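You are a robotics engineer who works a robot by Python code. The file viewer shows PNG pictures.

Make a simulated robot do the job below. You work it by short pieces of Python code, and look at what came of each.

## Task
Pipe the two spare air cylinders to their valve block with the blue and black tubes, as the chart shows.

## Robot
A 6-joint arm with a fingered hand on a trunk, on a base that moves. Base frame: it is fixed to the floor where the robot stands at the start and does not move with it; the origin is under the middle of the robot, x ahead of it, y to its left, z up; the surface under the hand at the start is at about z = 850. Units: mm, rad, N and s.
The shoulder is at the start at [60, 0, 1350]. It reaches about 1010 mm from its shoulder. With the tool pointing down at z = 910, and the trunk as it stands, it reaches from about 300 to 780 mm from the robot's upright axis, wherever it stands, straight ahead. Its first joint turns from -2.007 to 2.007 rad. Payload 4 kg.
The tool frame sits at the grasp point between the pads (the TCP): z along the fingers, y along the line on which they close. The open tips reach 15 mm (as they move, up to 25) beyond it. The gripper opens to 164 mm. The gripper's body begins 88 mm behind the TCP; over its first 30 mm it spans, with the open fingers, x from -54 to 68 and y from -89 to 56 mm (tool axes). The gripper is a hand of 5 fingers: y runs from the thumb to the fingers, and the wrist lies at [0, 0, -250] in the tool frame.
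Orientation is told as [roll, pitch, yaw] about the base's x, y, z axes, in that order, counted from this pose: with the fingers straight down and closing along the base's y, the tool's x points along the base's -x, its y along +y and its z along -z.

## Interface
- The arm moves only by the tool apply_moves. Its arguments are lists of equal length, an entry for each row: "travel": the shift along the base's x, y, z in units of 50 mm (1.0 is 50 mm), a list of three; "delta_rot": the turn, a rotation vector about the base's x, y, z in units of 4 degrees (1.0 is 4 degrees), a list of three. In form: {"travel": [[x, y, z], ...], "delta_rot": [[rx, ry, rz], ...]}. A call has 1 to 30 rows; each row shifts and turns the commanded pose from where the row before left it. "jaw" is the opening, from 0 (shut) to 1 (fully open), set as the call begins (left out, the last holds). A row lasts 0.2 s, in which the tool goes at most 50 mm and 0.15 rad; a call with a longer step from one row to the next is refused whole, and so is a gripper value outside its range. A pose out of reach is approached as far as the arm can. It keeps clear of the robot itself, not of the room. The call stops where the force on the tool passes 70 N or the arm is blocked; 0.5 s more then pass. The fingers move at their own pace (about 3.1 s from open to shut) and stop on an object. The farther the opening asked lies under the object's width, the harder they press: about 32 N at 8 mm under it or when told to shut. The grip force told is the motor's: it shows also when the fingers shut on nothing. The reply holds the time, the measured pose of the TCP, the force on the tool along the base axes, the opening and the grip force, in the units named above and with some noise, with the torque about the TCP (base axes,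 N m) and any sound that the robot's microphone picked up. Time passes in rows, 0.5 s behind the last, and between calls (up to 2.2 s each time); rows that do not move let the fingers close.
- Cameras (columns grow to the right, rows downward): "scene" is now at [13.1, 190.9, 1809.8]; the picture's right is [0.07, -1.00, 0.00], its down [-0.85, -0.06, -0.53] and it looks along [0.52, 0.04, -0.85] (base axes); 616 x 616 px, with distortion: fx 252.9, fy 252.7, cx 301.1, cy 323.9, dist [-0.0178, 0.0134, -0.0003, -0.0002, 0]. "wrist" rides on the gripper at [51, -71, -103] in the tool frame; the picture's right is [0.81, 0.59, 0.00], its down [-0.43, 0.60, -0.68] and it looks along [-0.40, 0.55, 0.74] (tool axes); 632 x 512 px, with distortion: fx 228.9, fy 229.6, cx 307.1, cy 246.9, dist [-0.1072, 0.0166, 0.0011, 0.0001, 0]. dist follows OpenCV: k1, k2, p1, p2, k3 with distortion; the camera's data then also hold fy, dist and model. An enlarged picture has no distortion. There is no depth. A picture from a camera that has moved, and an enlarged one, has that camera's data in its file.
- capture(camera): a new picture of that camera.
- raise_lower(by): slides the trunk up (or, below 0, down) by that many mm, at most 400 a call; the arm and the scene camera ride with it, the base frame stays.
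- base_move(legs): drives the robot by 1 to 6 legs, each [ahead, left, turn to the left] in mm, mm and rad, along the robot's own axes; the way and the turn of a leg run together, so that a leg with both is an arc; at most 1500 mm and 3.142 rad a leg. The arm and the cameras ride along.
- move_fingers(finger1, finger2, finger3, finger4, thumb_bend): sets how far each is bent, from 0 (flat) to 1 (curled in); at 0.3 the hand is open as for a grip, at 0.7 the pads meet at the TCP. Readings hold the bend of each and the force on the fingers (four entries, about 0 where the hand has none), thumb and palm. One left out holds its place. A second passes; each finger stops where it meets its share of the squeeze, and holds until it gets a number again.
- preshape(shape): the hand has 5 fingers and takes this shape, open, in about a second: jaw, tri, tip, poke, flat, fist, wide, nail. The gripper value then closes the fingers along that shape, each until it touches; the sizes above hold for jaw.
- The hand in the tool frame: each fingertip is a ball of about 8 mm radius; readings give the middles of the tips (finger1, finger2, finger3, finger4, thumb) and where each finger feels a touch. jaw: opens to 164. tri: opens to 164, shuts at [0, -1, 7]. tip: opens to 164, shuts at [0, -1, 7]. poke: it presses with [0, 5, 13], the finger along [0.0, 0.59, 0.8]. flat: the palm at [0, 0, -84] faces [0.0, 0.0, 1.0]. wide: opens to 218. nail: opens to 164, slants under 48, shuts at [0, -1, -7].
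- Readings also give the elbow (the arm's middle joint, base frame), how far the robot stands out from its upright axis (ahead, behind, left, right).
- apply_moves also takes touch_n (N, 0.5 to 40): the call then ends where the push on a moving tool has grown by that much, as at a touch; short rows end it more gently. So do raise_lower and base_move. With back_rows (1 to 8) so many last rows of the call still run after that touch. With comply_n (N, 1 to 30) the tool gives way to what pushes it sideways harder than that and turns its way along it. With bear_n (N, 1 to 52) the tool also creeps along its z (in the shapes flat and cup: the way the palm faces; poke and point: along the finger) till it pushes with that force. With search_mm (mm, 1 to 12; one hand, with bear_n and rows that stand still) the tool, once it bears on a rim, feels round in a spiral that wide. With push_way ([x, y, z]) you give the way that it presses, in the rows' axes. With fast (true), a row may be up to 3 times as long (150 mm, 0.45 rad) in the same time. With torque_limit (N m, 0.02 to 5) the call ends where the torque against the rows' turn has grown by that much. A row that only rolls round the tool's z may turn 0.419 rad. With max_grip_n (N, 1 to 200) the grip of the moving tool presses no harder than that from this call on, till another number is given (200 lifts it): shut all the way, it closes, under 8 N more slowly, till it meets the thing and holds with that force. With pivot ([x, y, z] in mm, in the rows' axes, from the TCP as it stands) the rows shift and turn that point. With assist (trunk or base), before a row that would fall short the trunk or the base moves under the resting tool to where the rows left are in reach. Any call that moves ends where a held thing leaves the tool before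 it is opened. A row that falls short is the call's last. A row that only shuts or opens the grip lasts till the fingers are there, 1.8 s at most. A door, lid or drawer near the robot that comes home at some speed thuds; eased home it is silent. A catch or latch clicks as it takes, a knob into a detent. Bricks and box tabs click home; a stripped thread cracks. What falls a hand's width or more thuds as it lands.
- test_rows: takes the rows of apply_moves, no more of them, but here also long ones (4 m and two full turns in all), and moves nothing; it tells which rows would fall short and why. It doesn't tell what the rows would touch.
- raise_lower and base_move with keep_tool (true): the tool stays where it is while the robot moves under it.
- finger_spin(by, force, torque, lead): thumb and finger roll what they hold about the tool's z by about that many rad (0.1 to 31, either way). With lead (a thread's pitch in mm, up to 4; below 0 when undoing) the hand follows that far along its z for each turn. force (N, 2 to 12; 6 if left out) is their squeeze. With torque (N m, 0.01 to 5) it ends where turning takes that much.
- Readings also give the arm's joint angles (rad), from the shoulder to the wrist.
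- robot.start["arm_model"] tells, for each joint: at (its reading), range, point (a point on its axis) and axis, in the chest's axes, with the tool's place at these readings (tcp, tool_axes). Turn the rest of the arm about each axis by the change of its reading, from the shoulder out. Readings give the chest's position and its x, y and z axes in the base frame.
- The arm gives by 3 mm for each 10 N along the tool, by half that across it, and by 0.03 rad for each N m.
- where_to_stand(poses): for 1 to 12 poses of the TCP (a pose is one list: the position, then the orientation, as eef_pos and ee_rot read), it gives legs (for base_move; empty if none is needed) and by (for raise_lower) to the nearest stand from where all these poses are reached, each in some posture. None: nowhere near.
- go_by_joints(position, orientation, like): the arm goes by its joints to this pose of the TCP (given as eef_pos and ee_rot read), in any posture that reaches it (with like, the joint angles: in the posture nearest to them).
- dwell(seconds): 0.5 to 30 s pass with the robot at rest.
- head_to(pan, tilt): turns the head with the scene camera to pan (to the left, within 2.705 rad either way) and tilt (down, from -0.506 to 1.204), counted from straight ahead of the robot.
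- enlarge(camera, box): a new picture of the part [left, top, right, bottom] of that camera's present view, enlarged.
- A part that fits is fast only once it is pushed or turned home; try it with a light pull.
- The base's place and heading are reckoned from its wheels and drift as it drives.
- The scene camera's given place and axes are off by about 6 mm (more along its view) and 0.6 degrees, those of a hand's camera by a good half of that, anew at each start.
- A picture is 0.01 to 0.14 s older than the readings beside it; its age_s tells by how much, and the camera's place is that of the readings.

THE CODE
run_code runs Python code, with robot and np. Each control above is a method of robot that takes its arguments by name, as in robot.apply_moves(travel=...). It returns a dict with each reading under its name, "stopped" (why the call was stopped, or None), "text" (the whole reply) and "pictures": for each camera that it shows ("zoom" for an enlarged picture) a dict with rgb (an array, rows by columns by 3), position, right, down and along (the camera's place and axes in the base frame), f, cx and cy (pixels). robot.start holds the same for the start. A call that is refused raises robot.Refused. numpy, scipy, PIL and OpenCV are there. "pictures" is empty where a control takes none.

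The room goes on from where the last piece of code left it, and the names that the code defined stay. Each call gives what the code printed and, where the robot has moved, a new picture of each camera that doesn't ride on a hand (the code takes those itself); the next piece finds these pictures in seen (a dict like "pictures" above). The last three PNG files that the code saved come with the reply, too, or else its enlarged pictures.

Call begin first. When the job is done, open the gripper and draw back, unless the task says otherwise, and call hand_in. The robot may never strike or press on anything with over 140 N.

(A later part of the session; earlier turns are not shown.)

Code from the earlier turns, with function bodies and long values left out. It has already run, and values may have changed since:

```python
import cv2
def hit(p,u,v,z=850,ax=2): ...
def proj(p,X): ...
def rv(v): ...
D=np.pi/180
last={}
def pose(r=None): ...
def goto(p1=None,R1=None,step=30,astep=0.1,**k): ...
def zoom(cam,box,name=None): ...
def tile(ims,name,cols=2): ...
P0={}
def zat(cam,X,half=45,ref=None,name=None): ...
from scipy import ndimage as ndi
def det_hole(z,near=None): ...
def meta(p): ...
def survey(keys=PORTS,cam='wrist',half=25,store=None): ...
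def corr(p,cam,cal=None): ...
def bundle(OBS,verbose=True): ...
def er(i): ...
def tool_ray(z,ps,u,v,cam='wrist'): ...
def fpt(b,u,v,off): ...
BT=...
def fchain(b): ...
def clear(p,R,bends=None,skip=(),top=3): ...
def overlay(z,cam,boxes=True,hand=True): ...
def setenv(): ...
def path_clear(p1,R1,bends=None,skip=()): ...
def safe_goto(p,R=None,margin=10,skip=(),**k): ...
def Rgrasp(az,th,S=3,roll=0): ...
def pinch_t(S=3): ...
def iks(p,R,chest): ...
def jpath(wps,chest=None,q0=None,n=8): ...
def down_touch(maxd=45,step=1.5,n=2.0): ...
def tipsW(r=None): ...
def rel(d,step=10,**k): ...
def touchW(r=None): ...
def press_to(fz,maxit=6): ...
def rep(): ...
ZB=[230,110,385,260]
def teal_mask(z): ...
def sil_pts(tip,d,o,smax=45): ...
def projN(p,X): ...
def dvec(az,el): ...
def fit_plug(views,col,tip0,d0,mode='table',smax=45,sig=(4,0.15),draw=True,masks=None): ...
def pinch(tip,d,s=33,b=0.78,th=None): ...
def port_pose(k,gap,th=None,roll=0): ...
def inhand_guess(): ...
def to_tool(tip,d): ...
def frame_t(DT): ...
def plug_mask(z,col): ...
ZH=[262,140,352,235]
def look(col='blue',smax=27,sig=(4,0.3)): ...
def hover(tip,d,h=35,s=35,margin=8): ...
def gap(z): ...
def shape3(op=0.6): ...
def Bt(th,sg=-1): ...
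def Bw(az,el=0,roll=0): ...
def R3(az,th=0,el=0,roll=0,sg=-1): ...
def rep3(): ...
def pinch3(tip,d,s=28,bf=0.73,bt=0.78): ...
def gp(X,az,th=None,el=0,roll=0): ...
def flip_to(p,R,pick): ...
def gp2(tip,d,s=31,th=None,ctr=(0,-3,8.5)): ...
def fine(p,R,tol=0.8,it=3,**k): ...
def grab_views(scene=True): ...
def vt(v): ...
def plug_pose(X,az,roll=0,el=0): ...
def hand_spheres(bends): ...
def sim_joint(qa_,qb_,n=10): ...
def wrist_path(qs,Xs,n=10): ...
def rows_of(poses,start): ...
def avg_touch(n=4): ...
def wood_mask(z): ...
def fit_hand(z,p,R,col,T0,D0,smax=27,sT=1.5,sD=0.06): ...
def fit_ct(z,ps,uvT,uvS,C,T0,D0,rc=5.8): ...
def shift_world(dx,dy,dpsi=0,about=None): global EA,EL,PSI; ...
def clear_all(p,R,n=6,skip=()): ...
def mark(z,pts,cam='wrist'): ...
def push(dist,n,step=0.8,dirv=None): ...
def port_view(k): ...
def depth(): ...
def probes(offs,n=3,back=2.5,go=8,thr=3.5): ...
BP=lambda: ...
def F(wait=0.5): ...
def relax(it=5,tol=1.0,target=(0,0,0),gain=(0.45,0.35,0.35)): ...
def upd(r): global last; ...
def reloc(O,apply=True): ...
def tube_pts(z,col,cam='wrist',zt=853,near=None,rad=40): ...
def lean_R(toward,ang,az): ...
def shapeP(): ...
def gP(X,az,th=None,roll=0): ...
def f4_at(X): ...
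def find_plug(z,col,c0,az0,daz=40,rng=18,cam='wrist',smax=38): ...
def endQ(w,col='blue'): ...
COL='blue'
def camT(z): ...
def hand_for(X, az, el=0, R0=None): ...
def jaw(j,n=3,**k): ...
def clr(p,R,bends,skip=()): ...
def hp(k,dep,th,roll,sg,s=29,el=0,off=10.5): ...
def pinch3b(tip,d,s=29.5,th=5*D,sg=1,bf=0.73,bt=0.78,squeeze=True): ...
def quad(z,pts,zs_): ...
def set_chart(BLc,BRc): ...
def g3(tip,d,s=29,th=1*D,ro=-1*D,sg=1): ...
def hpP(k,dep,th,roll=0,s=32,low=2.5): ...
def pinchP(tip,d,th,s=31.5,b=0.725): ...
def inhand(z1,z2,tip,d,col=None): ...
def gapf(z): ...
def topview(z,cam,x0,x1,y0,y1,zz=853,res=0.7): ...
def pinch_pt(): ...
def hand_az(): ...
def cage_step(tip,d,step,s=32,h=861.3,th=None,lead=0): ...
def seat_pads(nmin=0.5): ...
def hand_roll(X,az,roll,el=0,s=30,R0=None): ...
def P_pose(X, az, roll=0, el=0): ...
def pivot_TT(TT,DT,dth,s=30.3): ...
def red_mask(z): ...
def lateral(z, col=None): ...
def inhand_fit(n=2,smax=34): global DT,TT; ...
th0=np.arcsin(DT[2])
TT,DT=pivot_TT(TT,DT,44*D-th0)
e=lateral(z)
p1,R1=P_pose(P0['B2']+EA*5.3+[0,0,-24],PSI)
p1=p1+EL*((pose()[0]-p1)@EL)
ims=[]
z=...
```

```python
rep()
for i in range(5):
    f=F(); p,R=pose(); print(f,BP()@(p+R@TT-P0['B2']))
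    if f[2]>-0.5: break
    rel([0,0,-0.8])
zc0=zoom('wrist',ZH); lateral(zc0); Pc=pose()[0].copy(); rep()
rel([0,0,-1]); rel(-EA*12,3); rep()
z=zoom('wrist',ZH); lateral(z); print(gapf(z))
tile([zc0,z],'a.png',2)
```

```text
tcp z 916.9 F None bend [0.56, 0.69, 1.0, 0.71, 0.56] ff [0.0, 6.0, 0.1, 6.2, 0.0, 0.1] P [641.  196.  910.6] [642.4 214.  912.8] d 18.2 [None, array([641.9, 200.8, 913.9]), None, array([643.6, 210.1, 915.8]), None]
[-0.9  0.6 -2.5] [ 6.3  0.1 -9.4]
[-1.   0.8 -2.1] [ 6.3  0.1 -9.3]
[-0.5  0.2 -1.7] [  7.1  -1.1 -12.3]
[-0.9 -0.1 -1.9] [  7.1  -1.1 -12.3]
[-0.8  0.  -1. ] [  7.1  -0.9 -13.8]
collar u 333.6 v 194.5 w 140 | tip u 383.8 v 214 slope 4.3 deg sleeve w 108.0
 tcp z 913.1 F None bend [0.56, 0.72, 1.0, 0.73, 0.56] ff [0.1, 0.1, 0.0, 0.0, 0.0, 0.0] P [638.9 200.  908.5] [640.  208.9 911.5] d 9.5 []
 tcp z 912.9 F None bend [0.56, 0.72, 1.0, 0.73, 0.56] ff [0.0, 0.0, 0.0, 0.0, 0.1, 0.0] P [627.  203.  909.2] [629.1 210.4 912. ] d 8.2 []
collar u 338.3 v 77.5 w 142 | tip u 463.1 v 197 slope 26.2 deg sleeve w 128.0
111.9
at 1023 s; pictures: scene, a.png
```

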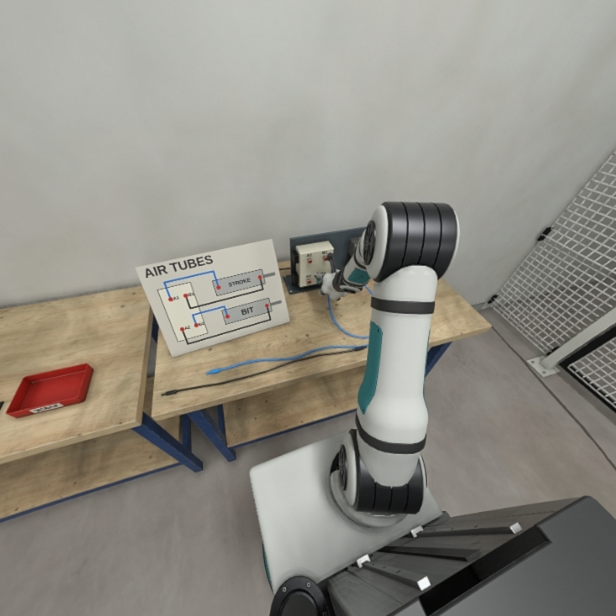

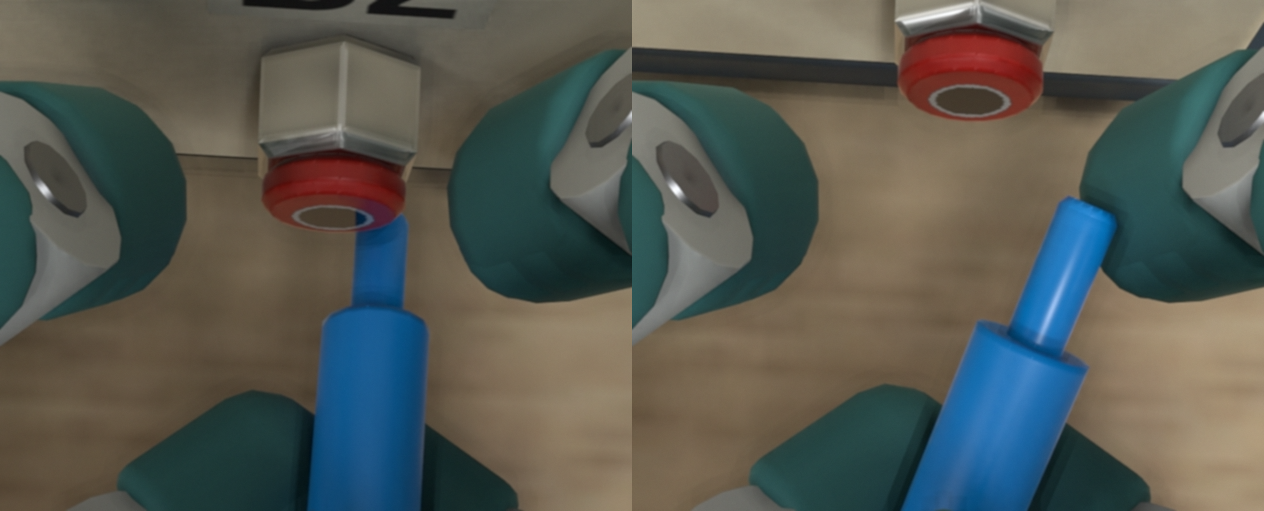

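```python
z=zoom('wrist',[235,140,385,290]); zs=zat('scene',pose()[0],22); zs2=zat('scene',[520,170,880],70)
p,R=pose(); z1=zoom('wrist',ZH); c=corr(z1,'wrist'); Xp=pinch_pt()
t_,d_,im=fit_plug([(z1,'wrist')],'blue',Xp+[0,0,11]+dvec(-30*D,15*D)*30,dvec(-30*D,15*D),mode='hand',smax=34,sig=(10,0.4))
print('pads',Xp,'tips',tipsW(),last['fingertips'])
tile([z,im[0],zs,zs2],'a.png',2)
```

```text
plug tip [652.4 192.1 932.2] az -23.6 el 16.4 med res 0.01 n 32
pads [628.  206.7 910.6] tips [[651.  185.5 929.1]
 [627.  203.  909.2]
 [609.2 209.8 961.2]
 [629.1 210.4 912. ]
 [652.6 228.1 927.9]] [[34.5, -10.8, 6.6], [2.1, 3.8, 3.6], [12.4, -17.1, -46.7], [-1.8, -3.3, 2.6], [0.5, -36.5, 6.3]]
at 1023 s; pictures: a.png
```

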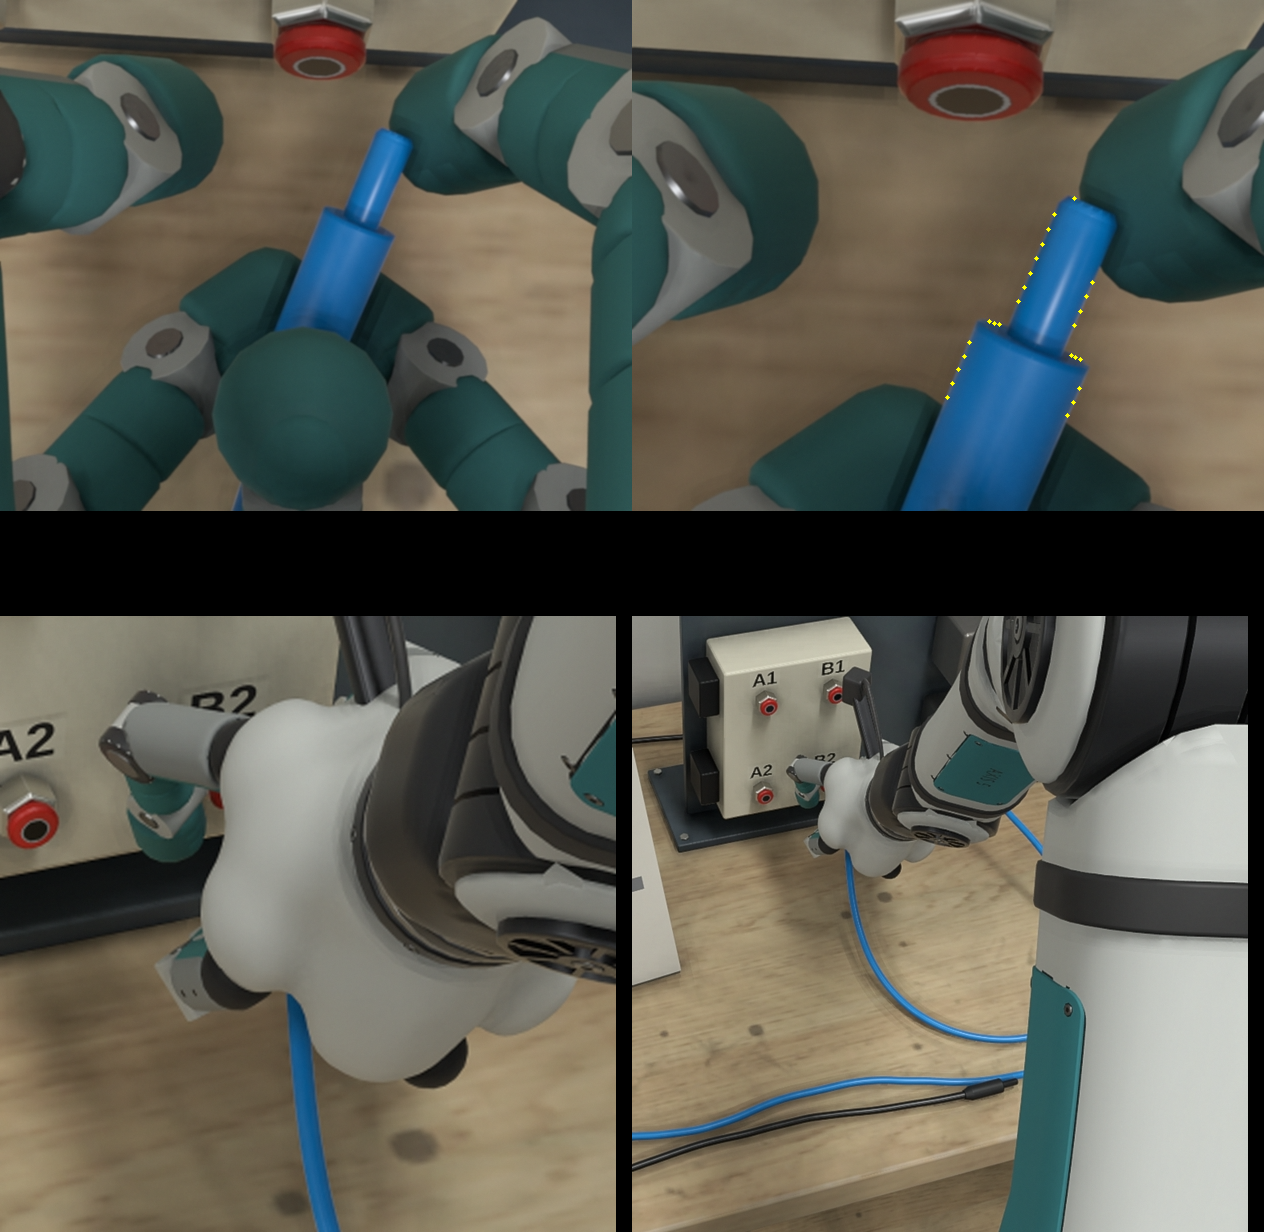

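```python
def cradle_look(az0,el0=8*D):
    z=zoom('wrist',[245,125,370,245]); Xp=pinch_pt(); best=None
    m=plug_mask(z,COL); lab,n=ndi.label(m)
    if n==0: return None,None,z
    c=corr(z,'wrist'); u,v=proj(c,Xp+[0,0,12]+dvec(az0,el0)*10); dist=ndi.distance_transform_edt(lab==0,return_indices=True)[1]; k=lab[tuple(dist[:,int(v),int(u)])]; m=lab==k
    ys,xs=np.nonzero(m); P=np.array([hit(c,a,b,Xp[2]+14) for a,b in zip(xs[::11],ys[::11])]); mu=P.mean(0); e=np.linalg.svd(P-mu,full_matrices=False)[2][0]; e=e*np.sign(e@dvec(az0,0)); t=mu+e*((P-mu)@e).max()
    t,dd,im=fit_plug([(z,'wrist')],COL,t,dvec(np.arctan2(e[1],e[0]),el0),mode='hand',smax=32,sig=(8,0.3))
    lf=np.array([-dd[1],dd[0],0]); print('    pads',Xp,'hand az %.1f s %.1f side %.1f up %.1f'%(hand_az()/D,(t-Xp)@dd,(t-Xp)@lf,(t-dd*((t-Xp)@dd)-Xp)[2]))
    return t,dd,im[0]
PPc=np.array([0.2,0.3,3.1])
def cP(X,az,th,roll=0):
    R=Rgrasp(az,th,3,roll); return np.array(X,float)-R@PPc,R
ims=[]
for X,a,th in (([612,222,897],-16,46),([596,245,885],-8,47),([574,278,880],4,47)):
    r=safe_goto(*cP(X,a*D,th*D),margin=5,skip=('table',),step=6,astep=0.04)
    if r is None: break
    t_,d_,im=cradle_look(a*D); ims.append(im)
    if t_ is None or abs((t_-pinch_pt())@d_-30)>9: break
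tile(ims,'a.png',3)
```

```text
plug tip [636.3 204.8 919.9] az -28.2 el 14.3 med res 0.04 n 38
    pads [613.4 220.4 896.9] hand az -16.0 s 32.4 side -2.8 up 15.0
plug tip [619.9 234.  908.1] az -22.5 el 16.5 med res 0.05 n 38
    pads [595.5 247.3 883. ] hand az -8.3 s 33.6 side -2.8 up 15.5
plug tip [600.5 269.8 904.3] az -10.2 el 15.6 med res 0.04 n 39
    pads [573.6 278.5 881.7] hand az 4.1 s 33.1 side -3.6 up 13.7
at 1028 s; pictures: scene, a.png
```

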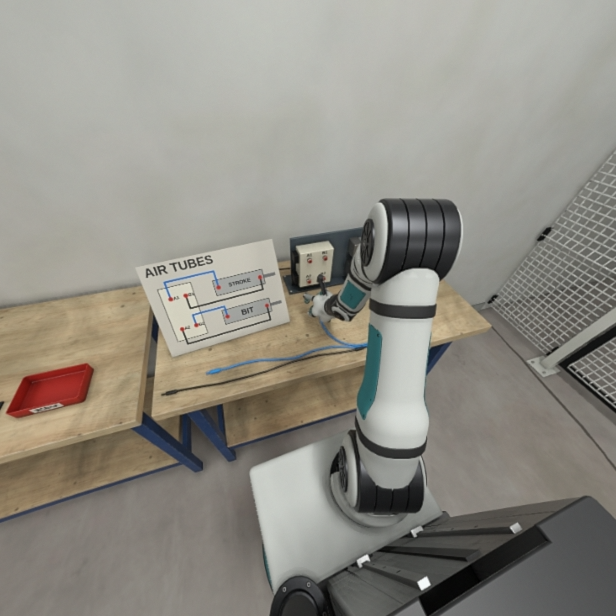

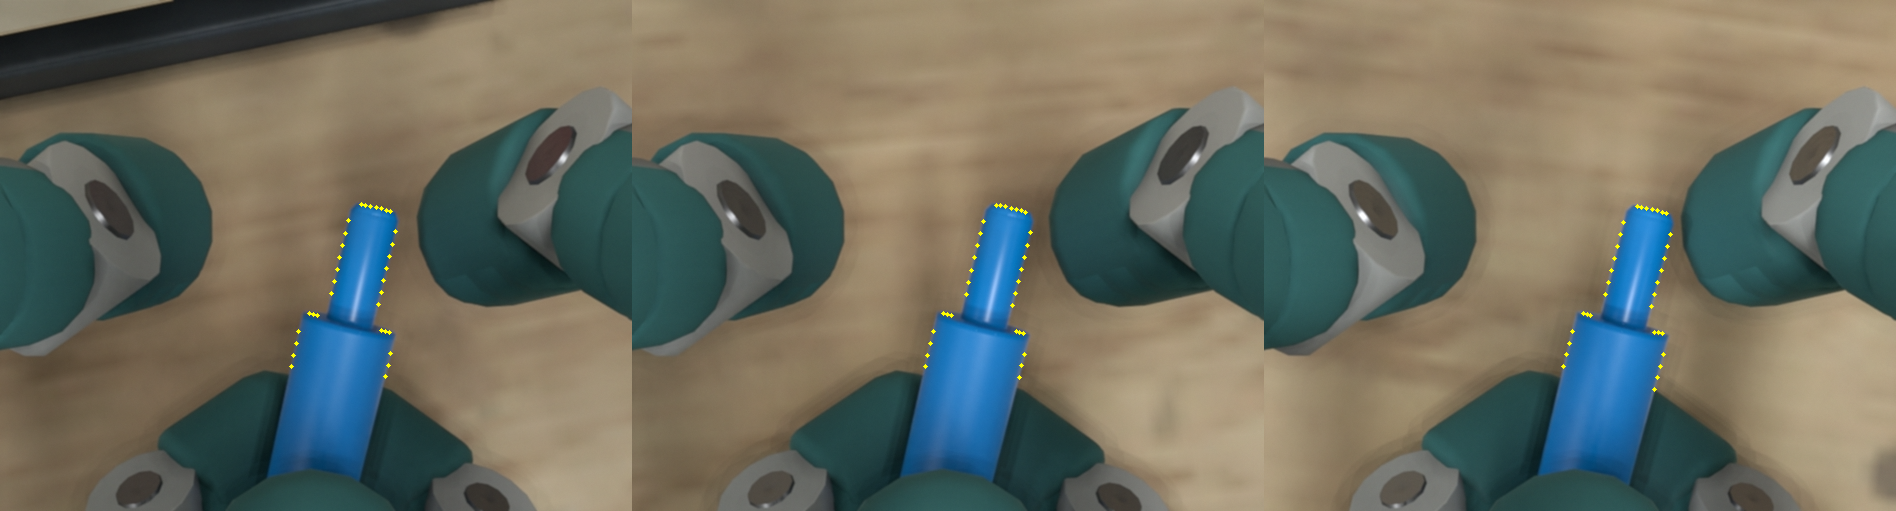

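```python
ims=[]
for X,a in (([549,318,880],15),([517,355,880],31),([483,379,880],46),([450,394,882],61),([405,403,884],80),([362,402,884],95)):
    r=safe_goto(*cP(X,a*D,47*D),margin=8,skip=('table',),step=7,astep=0.04)
    if r is None: break
    t_,d_,im=cradle_look((a-10)*D,14*D); ims.append(im)
    if t_ is None or abs((t_-pinch_pt())@d_-31)>7: break
ims=[cv2.resize(i,None,fx=0.7,fy=0.7) for i in ims]
tile(ims,'b.png',3); tile([zat('scene',[420,250,860],75)],'a.png',1)
```

```text
plug tip [578.1 315.4 902. ] az -2.4 el 16.2 med res 0.07 n 40
    pads [548.2 317.5 880.5] hand az 14.9 s 34.8 side -0.8 up 11.8
plug tip [549.1 367.2 904.9] az 16.5 el 18.2 med res 0.06 n 46
    pads [519.2 355.8 879.5] hand az 30.8 s 38.2 side 2.3 up 13.5
at 1032 s; pictures: scene, b.png, a.png
```

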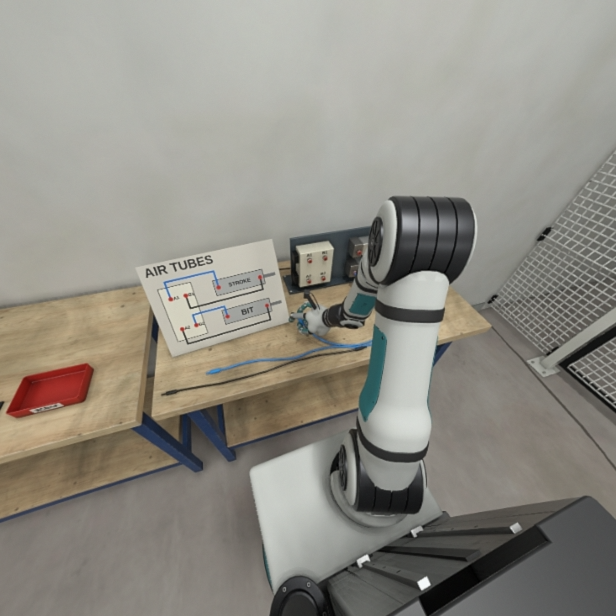

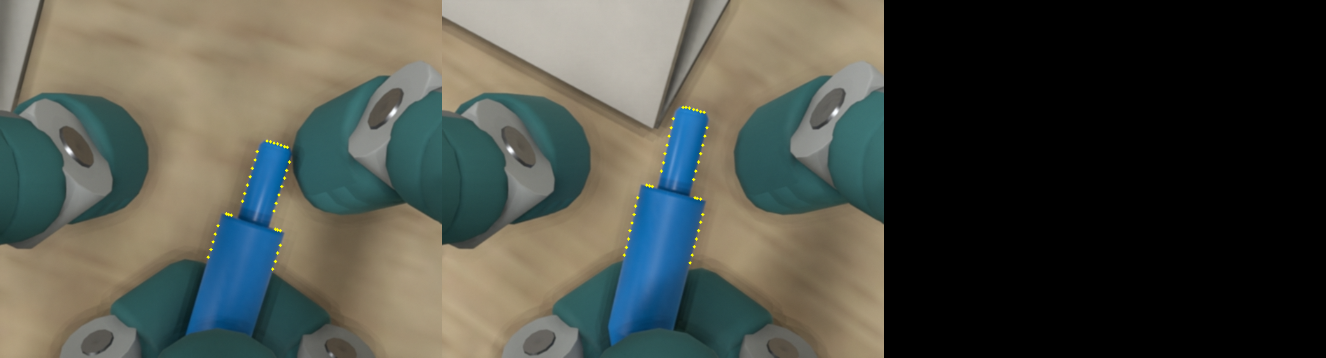

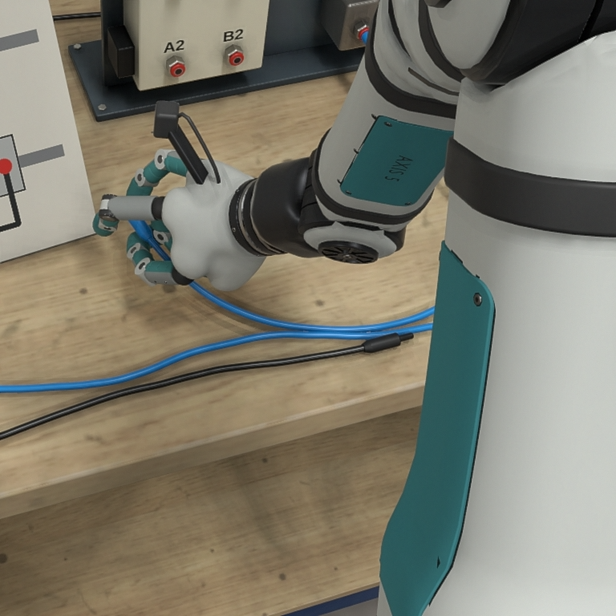

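```python
ims=[]
for i in range(7):
    az=np.arctan2(d_[1],d_[0]); Xp=pinch_pt(); s_=(t_-Xp)@d_; a1=az+12*D; dirn=dvec(a1+90*D+5*D,0)
    X=Xp+dvec(az,0)*(s_-32)+dirn*min(32,max(8,(Xp[0]-362)/max(0.3,-dirn[0]))); X[2]=881 if Xp[0]>450 else 884
    r=safe_goto(*cP(X,a1+10*D,47*D),margin=8,skip=('table',),step=7,astep=0.04)
    if r is None: break
    t_,d_,im=cradle_look(a1,14*D); ims.append(im)
    if t_ is None or abs((t_-pinch_pt())@d_-34)>14 or pinch_pt()[0]<368: break
ims=[cv2.resize(i,None,fx=0.7,fy=0.7) for i in ims]
tile(ims,'b.png',3); tile([zat('scene',[420,250,860],75)],'a.png',1)
```

```text
plug tip [535.2 399.5 906.1] az 25.8 el 18.3 med res 0.05 n 47
    pads [508.1 383.2 880.9] hand az 38.6 s 37.8 side 2.8 up 13.4
plug tip [512.7 431.5 907.5] az 36.2 el 18.3 med res 0.05 n 48
    pads [490.1 410.4 881.1] hand az 47.9 s 37.4 side 3.5 up 14.7
plug tip [487.6 457.5 907.8] az 46.6 el 18.3 med res 0.05 n 48
    pads [468.8 431.7 882. ] hand az 58.1 s 38.1 side 3.9 up 13.8
plug tip [459.4 478.6 905.3] az 56.5 el 18.5 med res 0.04 n 47
    pads [444.5 450.7 881. ] hand az 68.7 s 37.5 side 2.8 up 12.4
plug tip [427.6 514.1 866.6] az 240.8 el 73.7 med res 0.35 n 53
    pads [417.  464.9 884.4] hand az 78.6 s -30.7 side -4.1 up 11.6
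at 1040 s; pictures: scene, b.png, a.png
```

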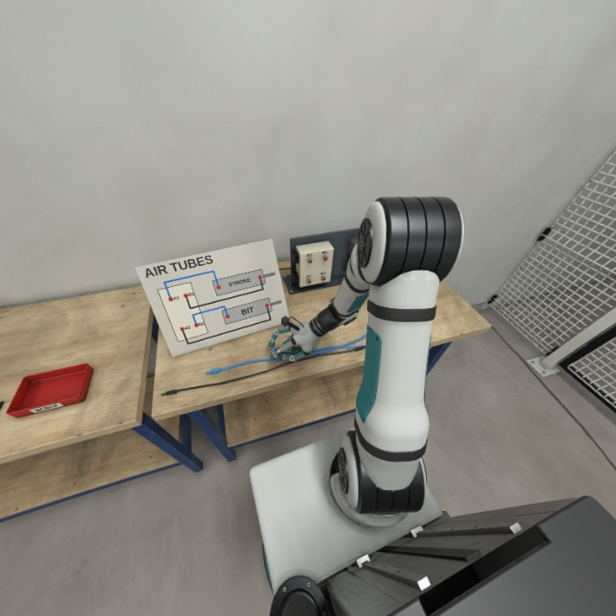

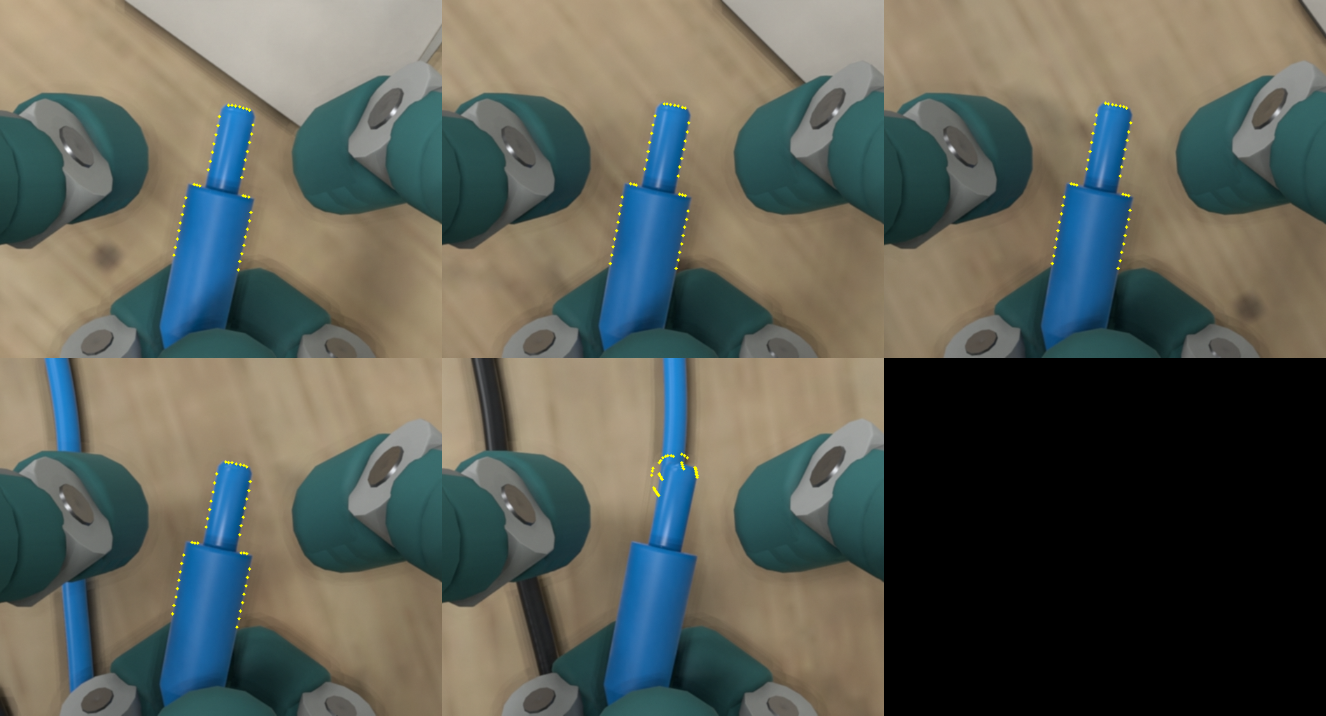

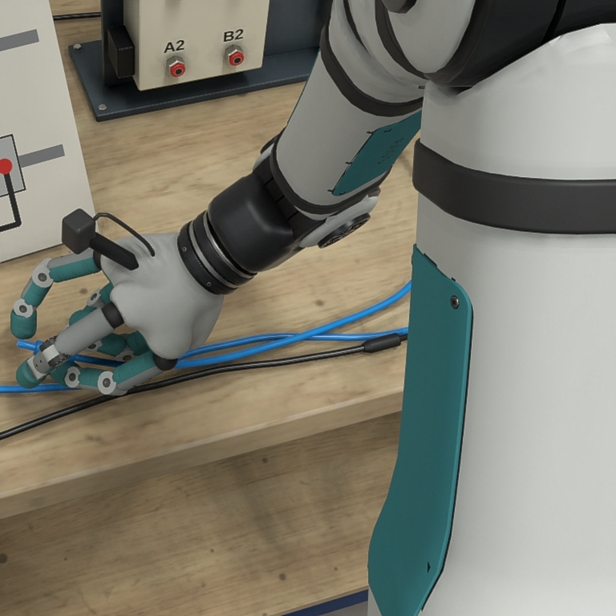

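```python
for by in (100,150,200):
    ch=(np.array(last['chest position'])+[0,0,by],np.array(last['chest axes']).T); print(by,np.round(iks(*gP([333,450,856],92*D,40*D,-31*D),ch),2).tolist()[:1])
r=upd(robot.raise_lower(by=160,keep_tool=True)); print(r['stopped'])
ims=[]
for X,a in (([385,460,884],90),([360,455,882],100)):
    r=safe_goto(*cP(X,a*D,45*D),margin=8,skip=('table',),step=7,astep=0.04)
t_,d_,im=cradle_look(88*D,14*D)
tile([im,zat('scene',[400,380,860],60)],'a.png',2)
```

```text
100 [[0.49, 0.71, 2.5, 1.66, 0.86, -1.47]]
150 [[0.49, 0.89, 2.41, 1.74, 0.87, -1.6]]
200 [[0.49, 1.06, 2.32, -1.34, -0.89, 1.45]]
None
plug tip [357.5 491.7 903.5] az 88.7 el 15.7 med res 0.03 n 52
    pads [360.4 454.3 883.7] hand az 100.3 s 41.3 side 3.6 up 8.6
at 1046 s; pictures: scene, a.png
```

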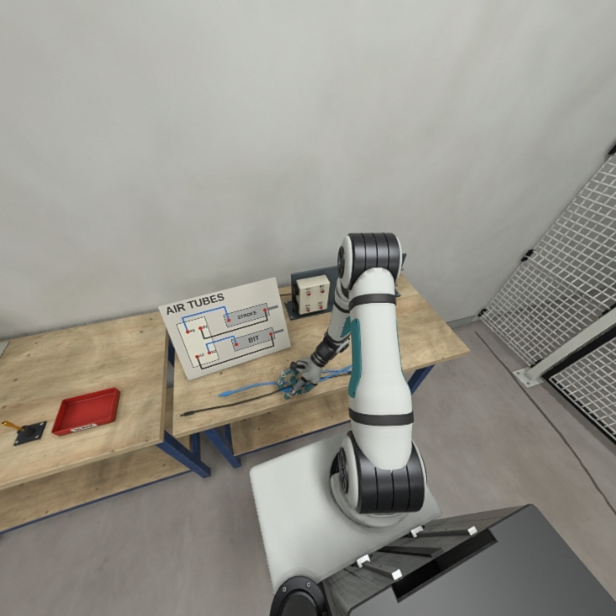

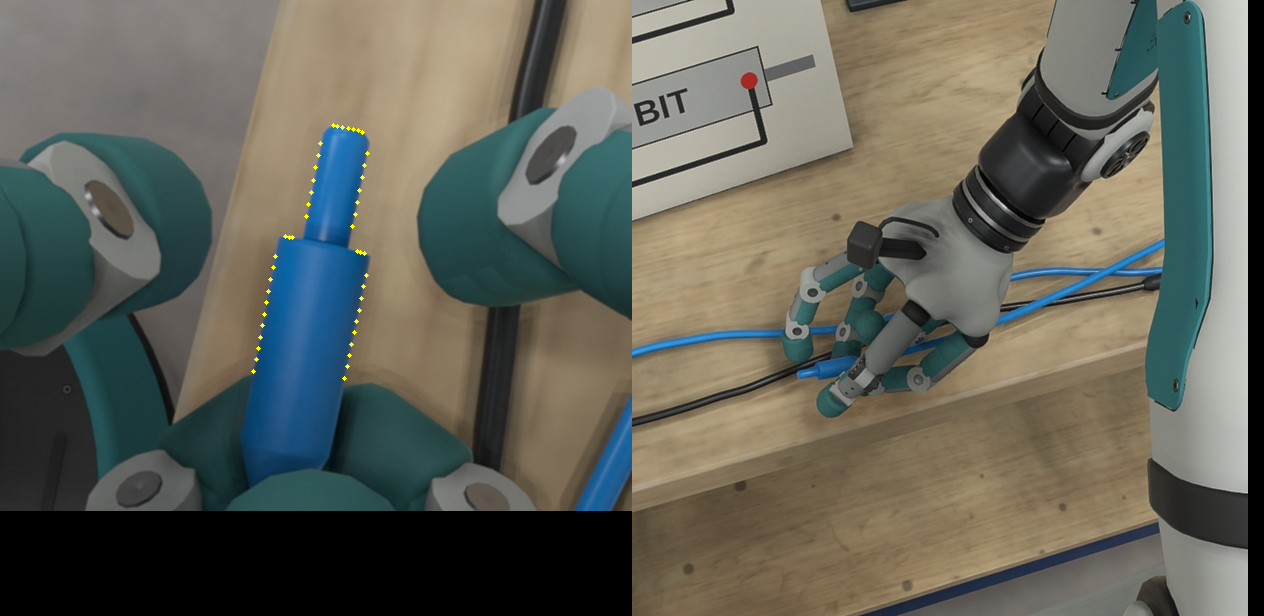

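```python
THP=40*D
p1,R1=gP([358,458,863],92*D,THP); goto(p1,R1,step=4,astep=0.04); rep()
upd(robot.move_fingers(finger2=0.675,finger4=0.675)); z0=zoom('wrist',ZB); rep()
upd(robot.move_fingers(finger2=0.652,finger4=0.652)); rep()
z=zoom('wrist',ZB); tip,d,im=find_plug(z,'blue',[358,468,856],90*D,daz=20,rng=12)
tile([z0,im[0]],'a.png',2)
```

```text
tcp z 869.4 F None bend [0.56, 0.72, 1.0, 0.73, 0.56] ff [0.1, 0.0, 0.1, 0.0, 0.1, 0.1] P [360.2 459.1 865.5] [352.8 460.9 868.5] d 8.2 []
 tcp z 869.5 F [-0.02, 0.15, -0.18] bend [0.56, 0.67, 1.0, 0.67, 0.56] ff [0.1, 0.1, 0.0, 0.0, 0.0, 0.0] P [369.3 459.5 861.5] [343.2 460.1 862.1] d 26.1 []
 tcp z 869.5 F [-0.23, -0.18, -0.1] bend [0.56, 0.65, 1.0, 0.65, 0.56] ff [0.0, 0.0, 0.0, 0.1, 0.0, 0.1] P [373.6 459.1 859.9] [338.7 457.3 861. ] d 35.0 []
search score 1.48 plug tip [346.6 480.9 856. ] az 74.6 el -0.0 med res 1.06 n 36
at 1049 s; pictures: scene, a.png
```

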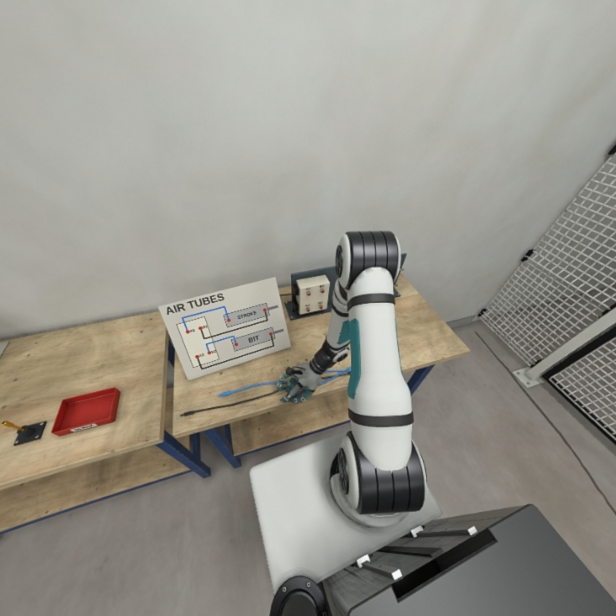

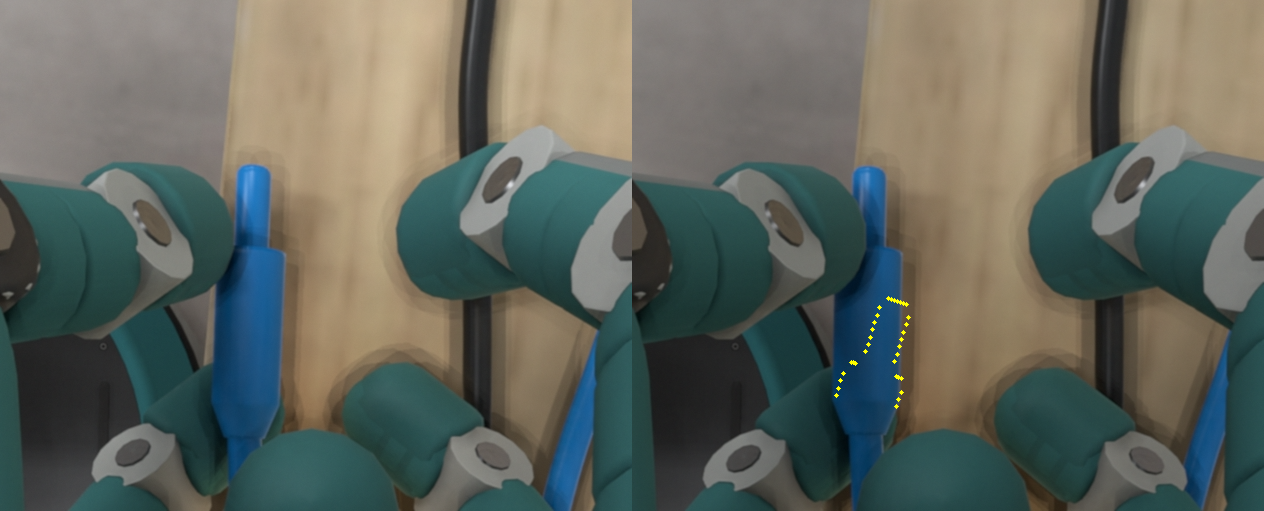

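```python
rel([3,3,0.5],2)
upd(robot.move_fingers(thumb_bend=0.61)); z0=zoom('wrist',ZB); rep()
upd(robot.move_fingers(thumb_bend=0.635,finger4=0.635)); z1=zoom('wrist',ZB); rep()
tile([z0,z1],'a.png',2)
```

```text
tcp z 868.2 F [-0.01, -0.05, -0.15] bend [0.56, 0.65, 1.0, 0.65, 0.61] ff [0.0, 0.0, 0.0, 0.0, 0.0, 0.0] P [377.1 461.2 858.6] [342.2 459.3 859.7] d 35.0 []
 tcp z 868.2 F [-0.06, -0.1, -0.13] bend [0.56, 0.65, 1.0, 0.63, 0.63] ff [0.0, 0.0, 0.0, 0.0, 0.0, 0.0] P [377.1 461.2 858.6] [339.  459.3 858.3] d 38.2 []
at 1052 s; pictures: scene, a.png
```

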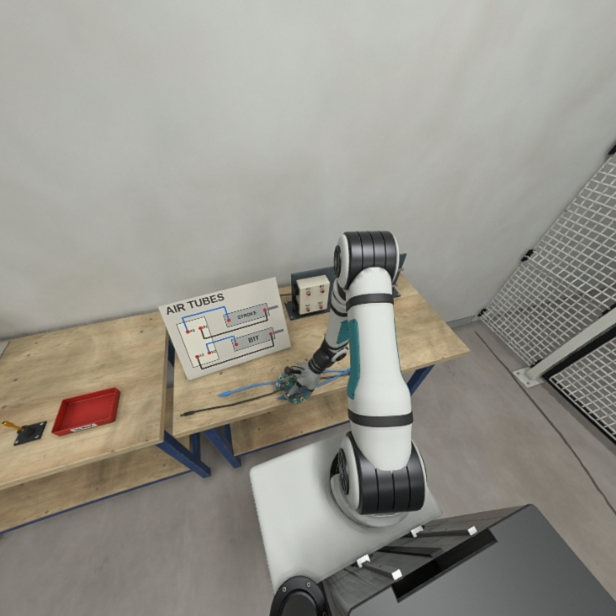

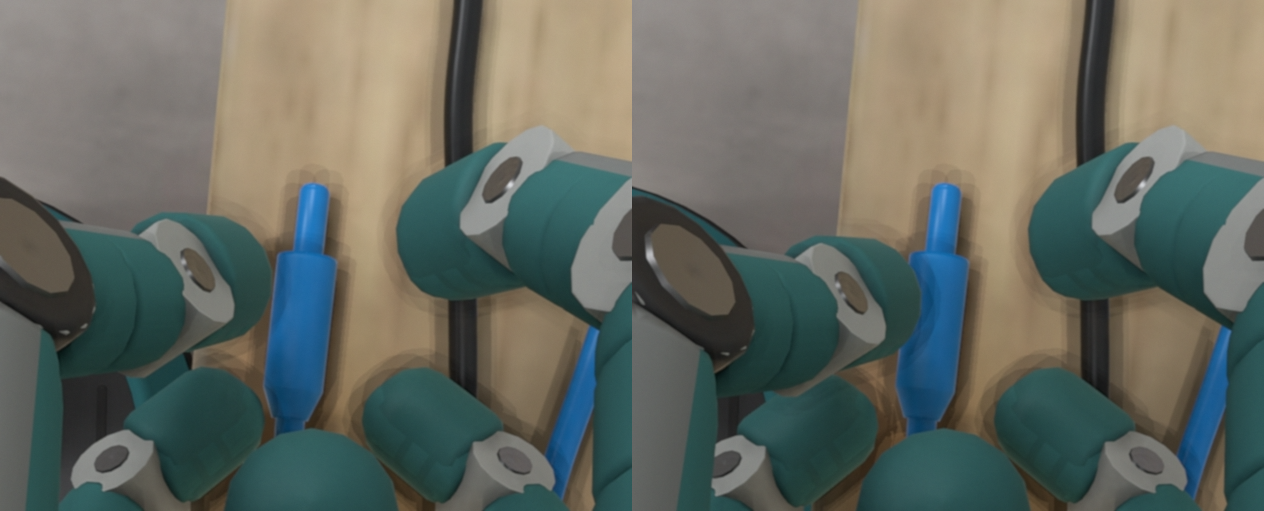

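```python
upd(robot.move_fingers(thumb_bend=0.57,finger1=0.57,finger2=0.65,finger4=0.65))
z=zoom('wrist',ZB); tip,d,im=find_plug(z,'blue',[357,480,856],86*D,daz=15,rng=12); ims=[im[0]]
def edge_x(y): return 331.1+0.047*(y-403)
def f2_pose(Xf2,az,th,roll,b=0.65,fi=1):
    R=Rgrasp(az,th,3,roll); r_=np.interp(b,BT[:,0],BT[:,1]); return np.array(Xf2,float)-R@(er(fi)*r_+[0,0,7]),R
print([np.round(er(i),2) for i in range(5)])
for tx,ro in ((24,0),(16,0),(11,-5),(7,-22),(4,-30)):
    az=np.arctan2(d[1],d[0]); Xa=tip-d*33.5; hz=np.clip(az,85*D,95*D)
    Xf=np.array([min(edge_x(Xa[1])+tx,Xa[0]+2)+12.6,Xa[1],862.3]); p1,R1=f2_pose(Xf,hz,THP,ro*D)
    goto(p1,R1,step=2.5,astep=0.06); rep()
    z=zoom('wrist',ZB); tip,d,im=find_plug(z,'blue',[Xf[0]-12.6,Xa[1]+6.5,856],az,daz=15,rng=9); ims.append(im[0]); print('   from edge',(tip-d*31)[0]-edge_x((tip-d*31)[1]))
    if abs(np.arctan2(d[1],d[0])/D-89)>14: break
tile(ims,'a.png',3)
```

```text
search score 0.35 plug tip [357.6 506.1 856. ] az 85.8 el -0.0 med res 0.08 n 59
Traceback (most recent call last):
  File "code174", line 6, in <module>
    print([np.round(er(i),2) for i in range(5)])
                    ~~^^^
  File "code20", line 2, in er
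    def er(i): return np.array([np.cos(AZ[i]),np.sin(AZ[i]),0])
                                       ~~^^^
KeyError: 0
at 1052 s; pictures: scene, 1603_zoom.png
```

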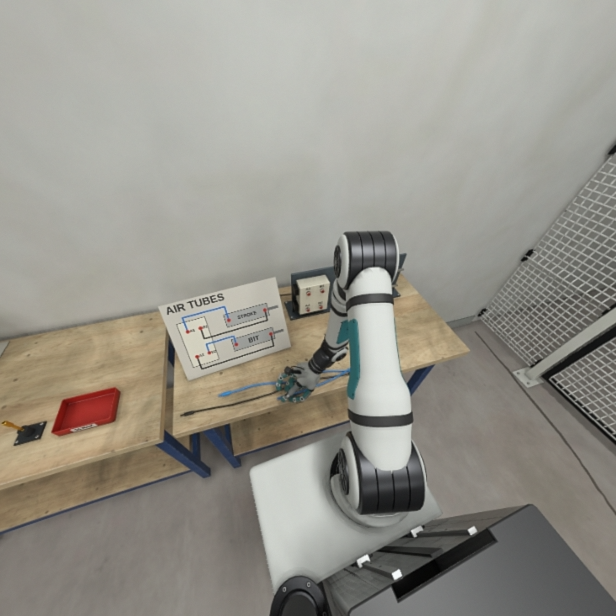

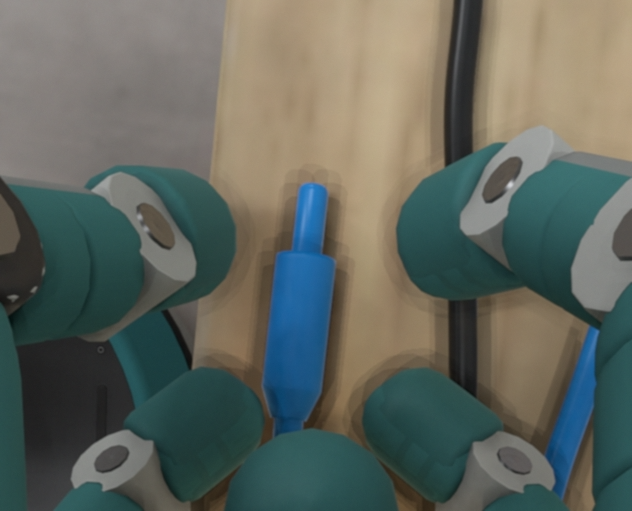

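```python
def f2_pose(Xf2,az,th,roll,b=0.65,fi=2):
    R=Rgrasp(az,th,3,roll); r_=np.interp(b,BT[:,0],BT[:,1]); return np.array(Xf2,float)-R@(er(fi)*r_+[0,0,7]),R
print(er(2),er(4)); ims=[]
for tx,ro in ((24,0),(16,0),(11,-5),(7,-22),(4,-30)):
    az=np.arctan2(d[1],d[0]); Xa=tip-d*33.5; hz=np.clip(az,85*D,95*D)
    Xf=np.array([min(edge_x(Xa[1])+tx,Xa[0]+2)+12.6,Xa[1],862.3]); p1,R1=f2_pose(Xf,hz,THP,ro*D)
    goto(p1,R1,step=2.5,astep=0.06); rep()
    z=zoom('wrist',ZB); tip,d,im=find_plug(z,'blue',[Xf[0]-12.6,Xa[1]+6.5,856],az,daz=15,rng=9); ims.append(im[0]); print('   from edge',(tip-d*31)[0]-edge_x((tip-d*31)[1]))
    if abs(np.arctan2(d[1],d[0])/D-89)>14: break
tile(ims,'a.png',3)
```

```text
[0.6 0.8 0. ] [-1.  -0.3  0. ]
 tcp z 874.0 F None bend [0.56, 0.65, 1.0, 0.65, 0.56] ff [0.0, 0.0, 0.0, 0.0, 0.0, 0.0] P [367.4 473.3 864.4] [332.4 475.6 865.3] d 35.1 []
search score 0.42 plug tip [357.2 506.3 856. ] az 86.0 el 0.0 med res 0.05 n 52
   from edge 20.500253378346144
 tcp z 870.1 F None bend [0.56, 0.65, 1.0, 0.65, 0.56] ff [0.1, 1.1, 0.1, 0.1, 0.0, 0.0] P [365.2 473.  863. ] [330.9 476.  861.4] d 34.4 [None, array([360.5, 473.5, 858.3]), None, None, None]
search score 0.49 plug tip [357.1 505.3 856. ] az 86.1 el -0.0 med res 0.05 n 47
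   from edge 20.49693388942677
 tcp z 870.1 F None bend [0.56, 0.65, 1.0, 0.65, 0.56] ff [0.0, 0.1, 0.0, 0.0, 0.1, 0.0] P [355.7 472.1 862.4] [320.4 474.7 859.8] d 35.4 []
search score 0.49 plug tip [345.2 506.4 856. ] az 88.9 el 0.0 med res 0.09 n 49
   from edge 10.11645923978756
 tcp z 862.3 F None bend [0.56, 0.65, 1.0, 0.65, 0.56] ff [0.0, 0.2, 0.1, 0.0, 0.1, 0.0] P [355.1 471.8 860.4] [322.2 472.7 847.4] d 35.4 []
search score 0.24 plug tip [344.5 506.4 856. ] az 89.7 el 0.0 med res 0.10 n 50
   from edge 9.790194289692863
 tcp z 862.3 F None bend [0.56, 0.65, 1.0, 0.65, 0.56] ff [0.1, 0.0, 0.0, 0.1, 0.1, 0.0] P [349.3 471.5 863. ] [319.9 472.5 845.8] d 34.1 []
search score 0.62 plug tip [339.8 505.8 856. ] az 90.4 el -0.0 med res 0.10 n 49
   from edge 5.582780473388084
at 1060 s; pictures: scene, a.png
```

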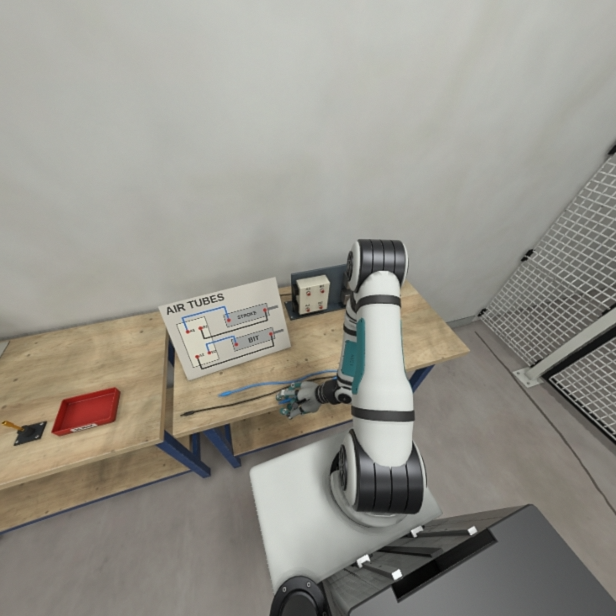

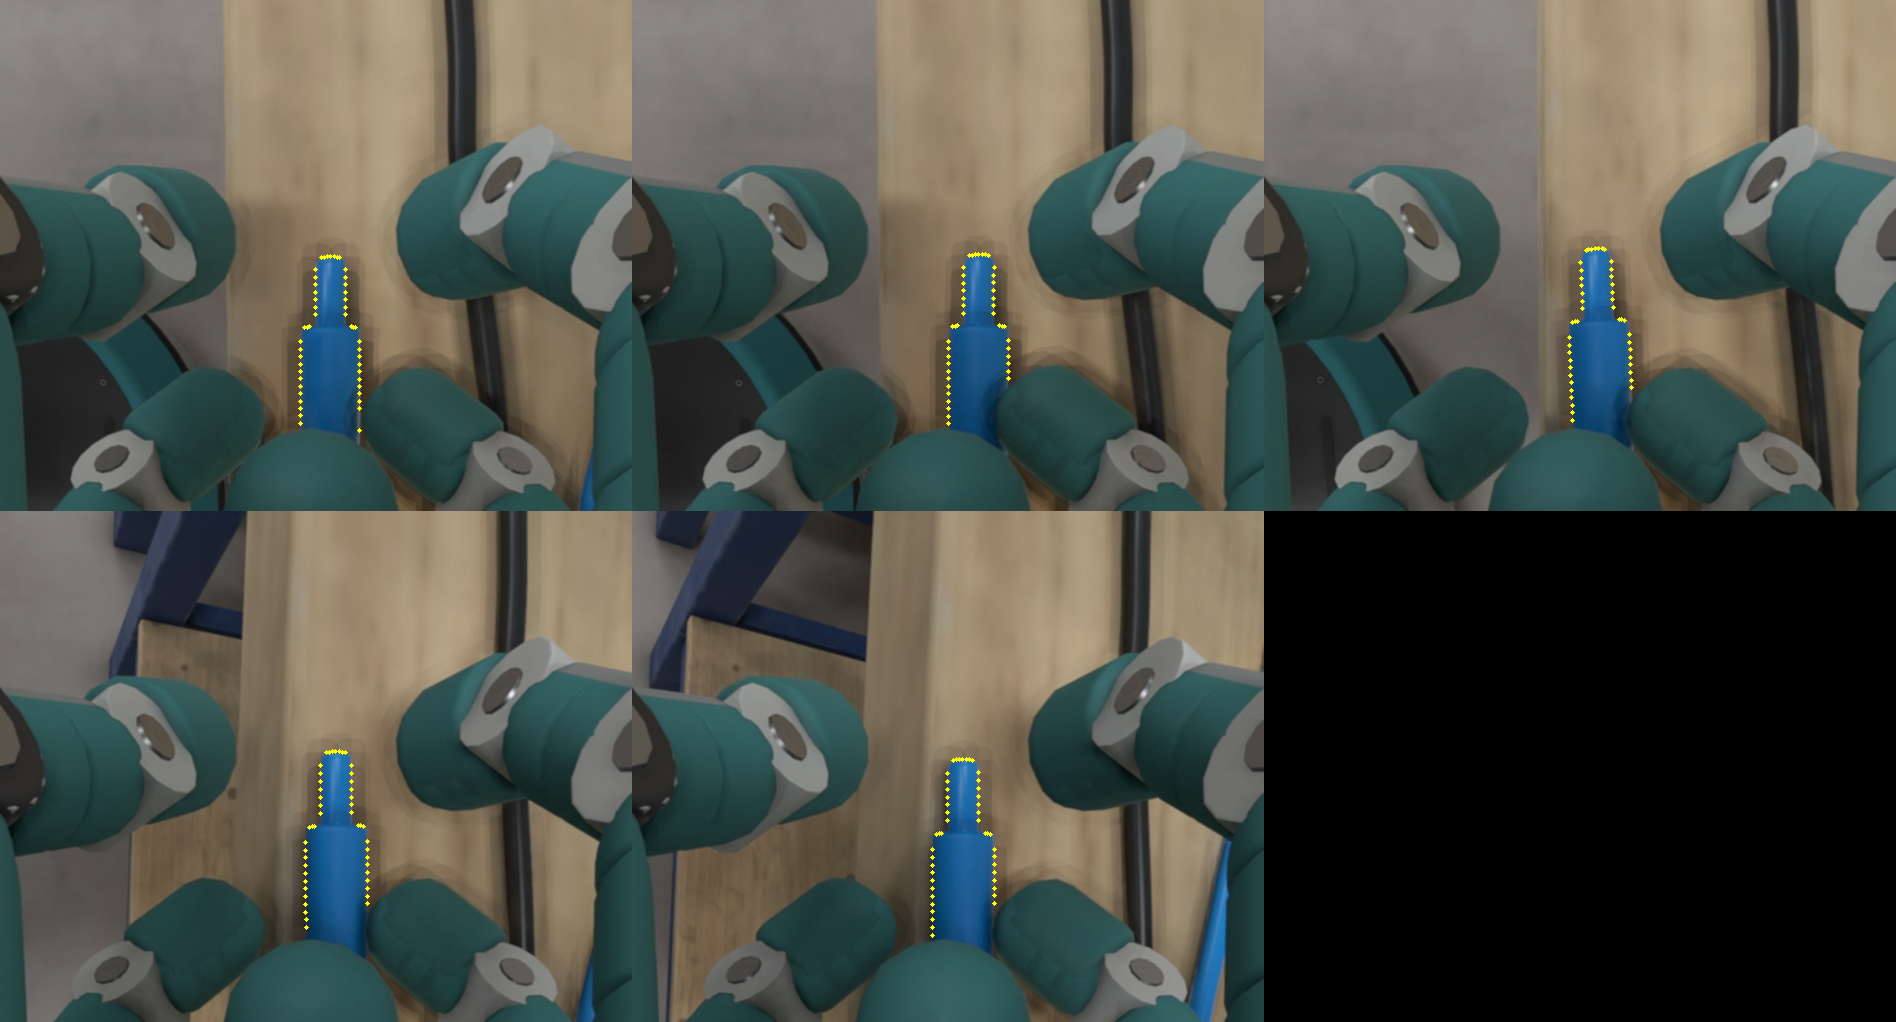

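```python
def depth_state(roll):
    global tip,d
    z=zoom('wrist',ZH); tip,d,im=fit_plug([(z,'wrist')],COL,tip,d,mode='table',smax=32)
    upv=rv(d*roll)@np.array([0,0,1.]); mid=pinch_pt(); s_=(tip-mid)@d; e=mid-(tip-d*s_); print('   s %.1f depth %.1f side %.1f'%(s_,e@upv,e@np.cross(upv,d)),'pads',tipsW()[[1,3]].tolist()[0],last['bend']); return s_,e@upv,upv,im[0]
rel([0.6,0,-1.0]); upd(robot.move_fingers(finger2=0.668,finger4=0.668)); ims=[]
s_,dp,upv,im=depth_state(-30*D); ims.append(im)
mv=-upv*np.clip(dp+1.3,-2,2)+d*np.clip(s_-33,-3,3); print(mv)
if np.linalg.norm(mv)>0.6: rel(mv,1); s_,dp,upv,im=depth_state(-30*D); ims.append(im)
tile(ims,'a.png',2)
```

```text
plug tip [336.4 505.8 856. ] az 90.8 el 0.0 med res 0.05 n 50
   s 32.0 depth -0.9 side 2.0 pads [348.3879275799279, 473.7288633106111, 862.2597454614912] [0.56, 0.67, 1.0, 0.66, 0.56]
[ 0.2 -1.  -0.3]
plug tip [335.3 504.6 856. ] az 90.8 el 0.0 med res 0.08 n 51
   s 30.8 depth -1.5 side -0.6 pads [350.01366011765913, 473.3910226383333, 863.1928392409329] [0.56, 0.66, 1.0, 0.66, 0.56]
at 1063 s; pictures: scene, a.png
```

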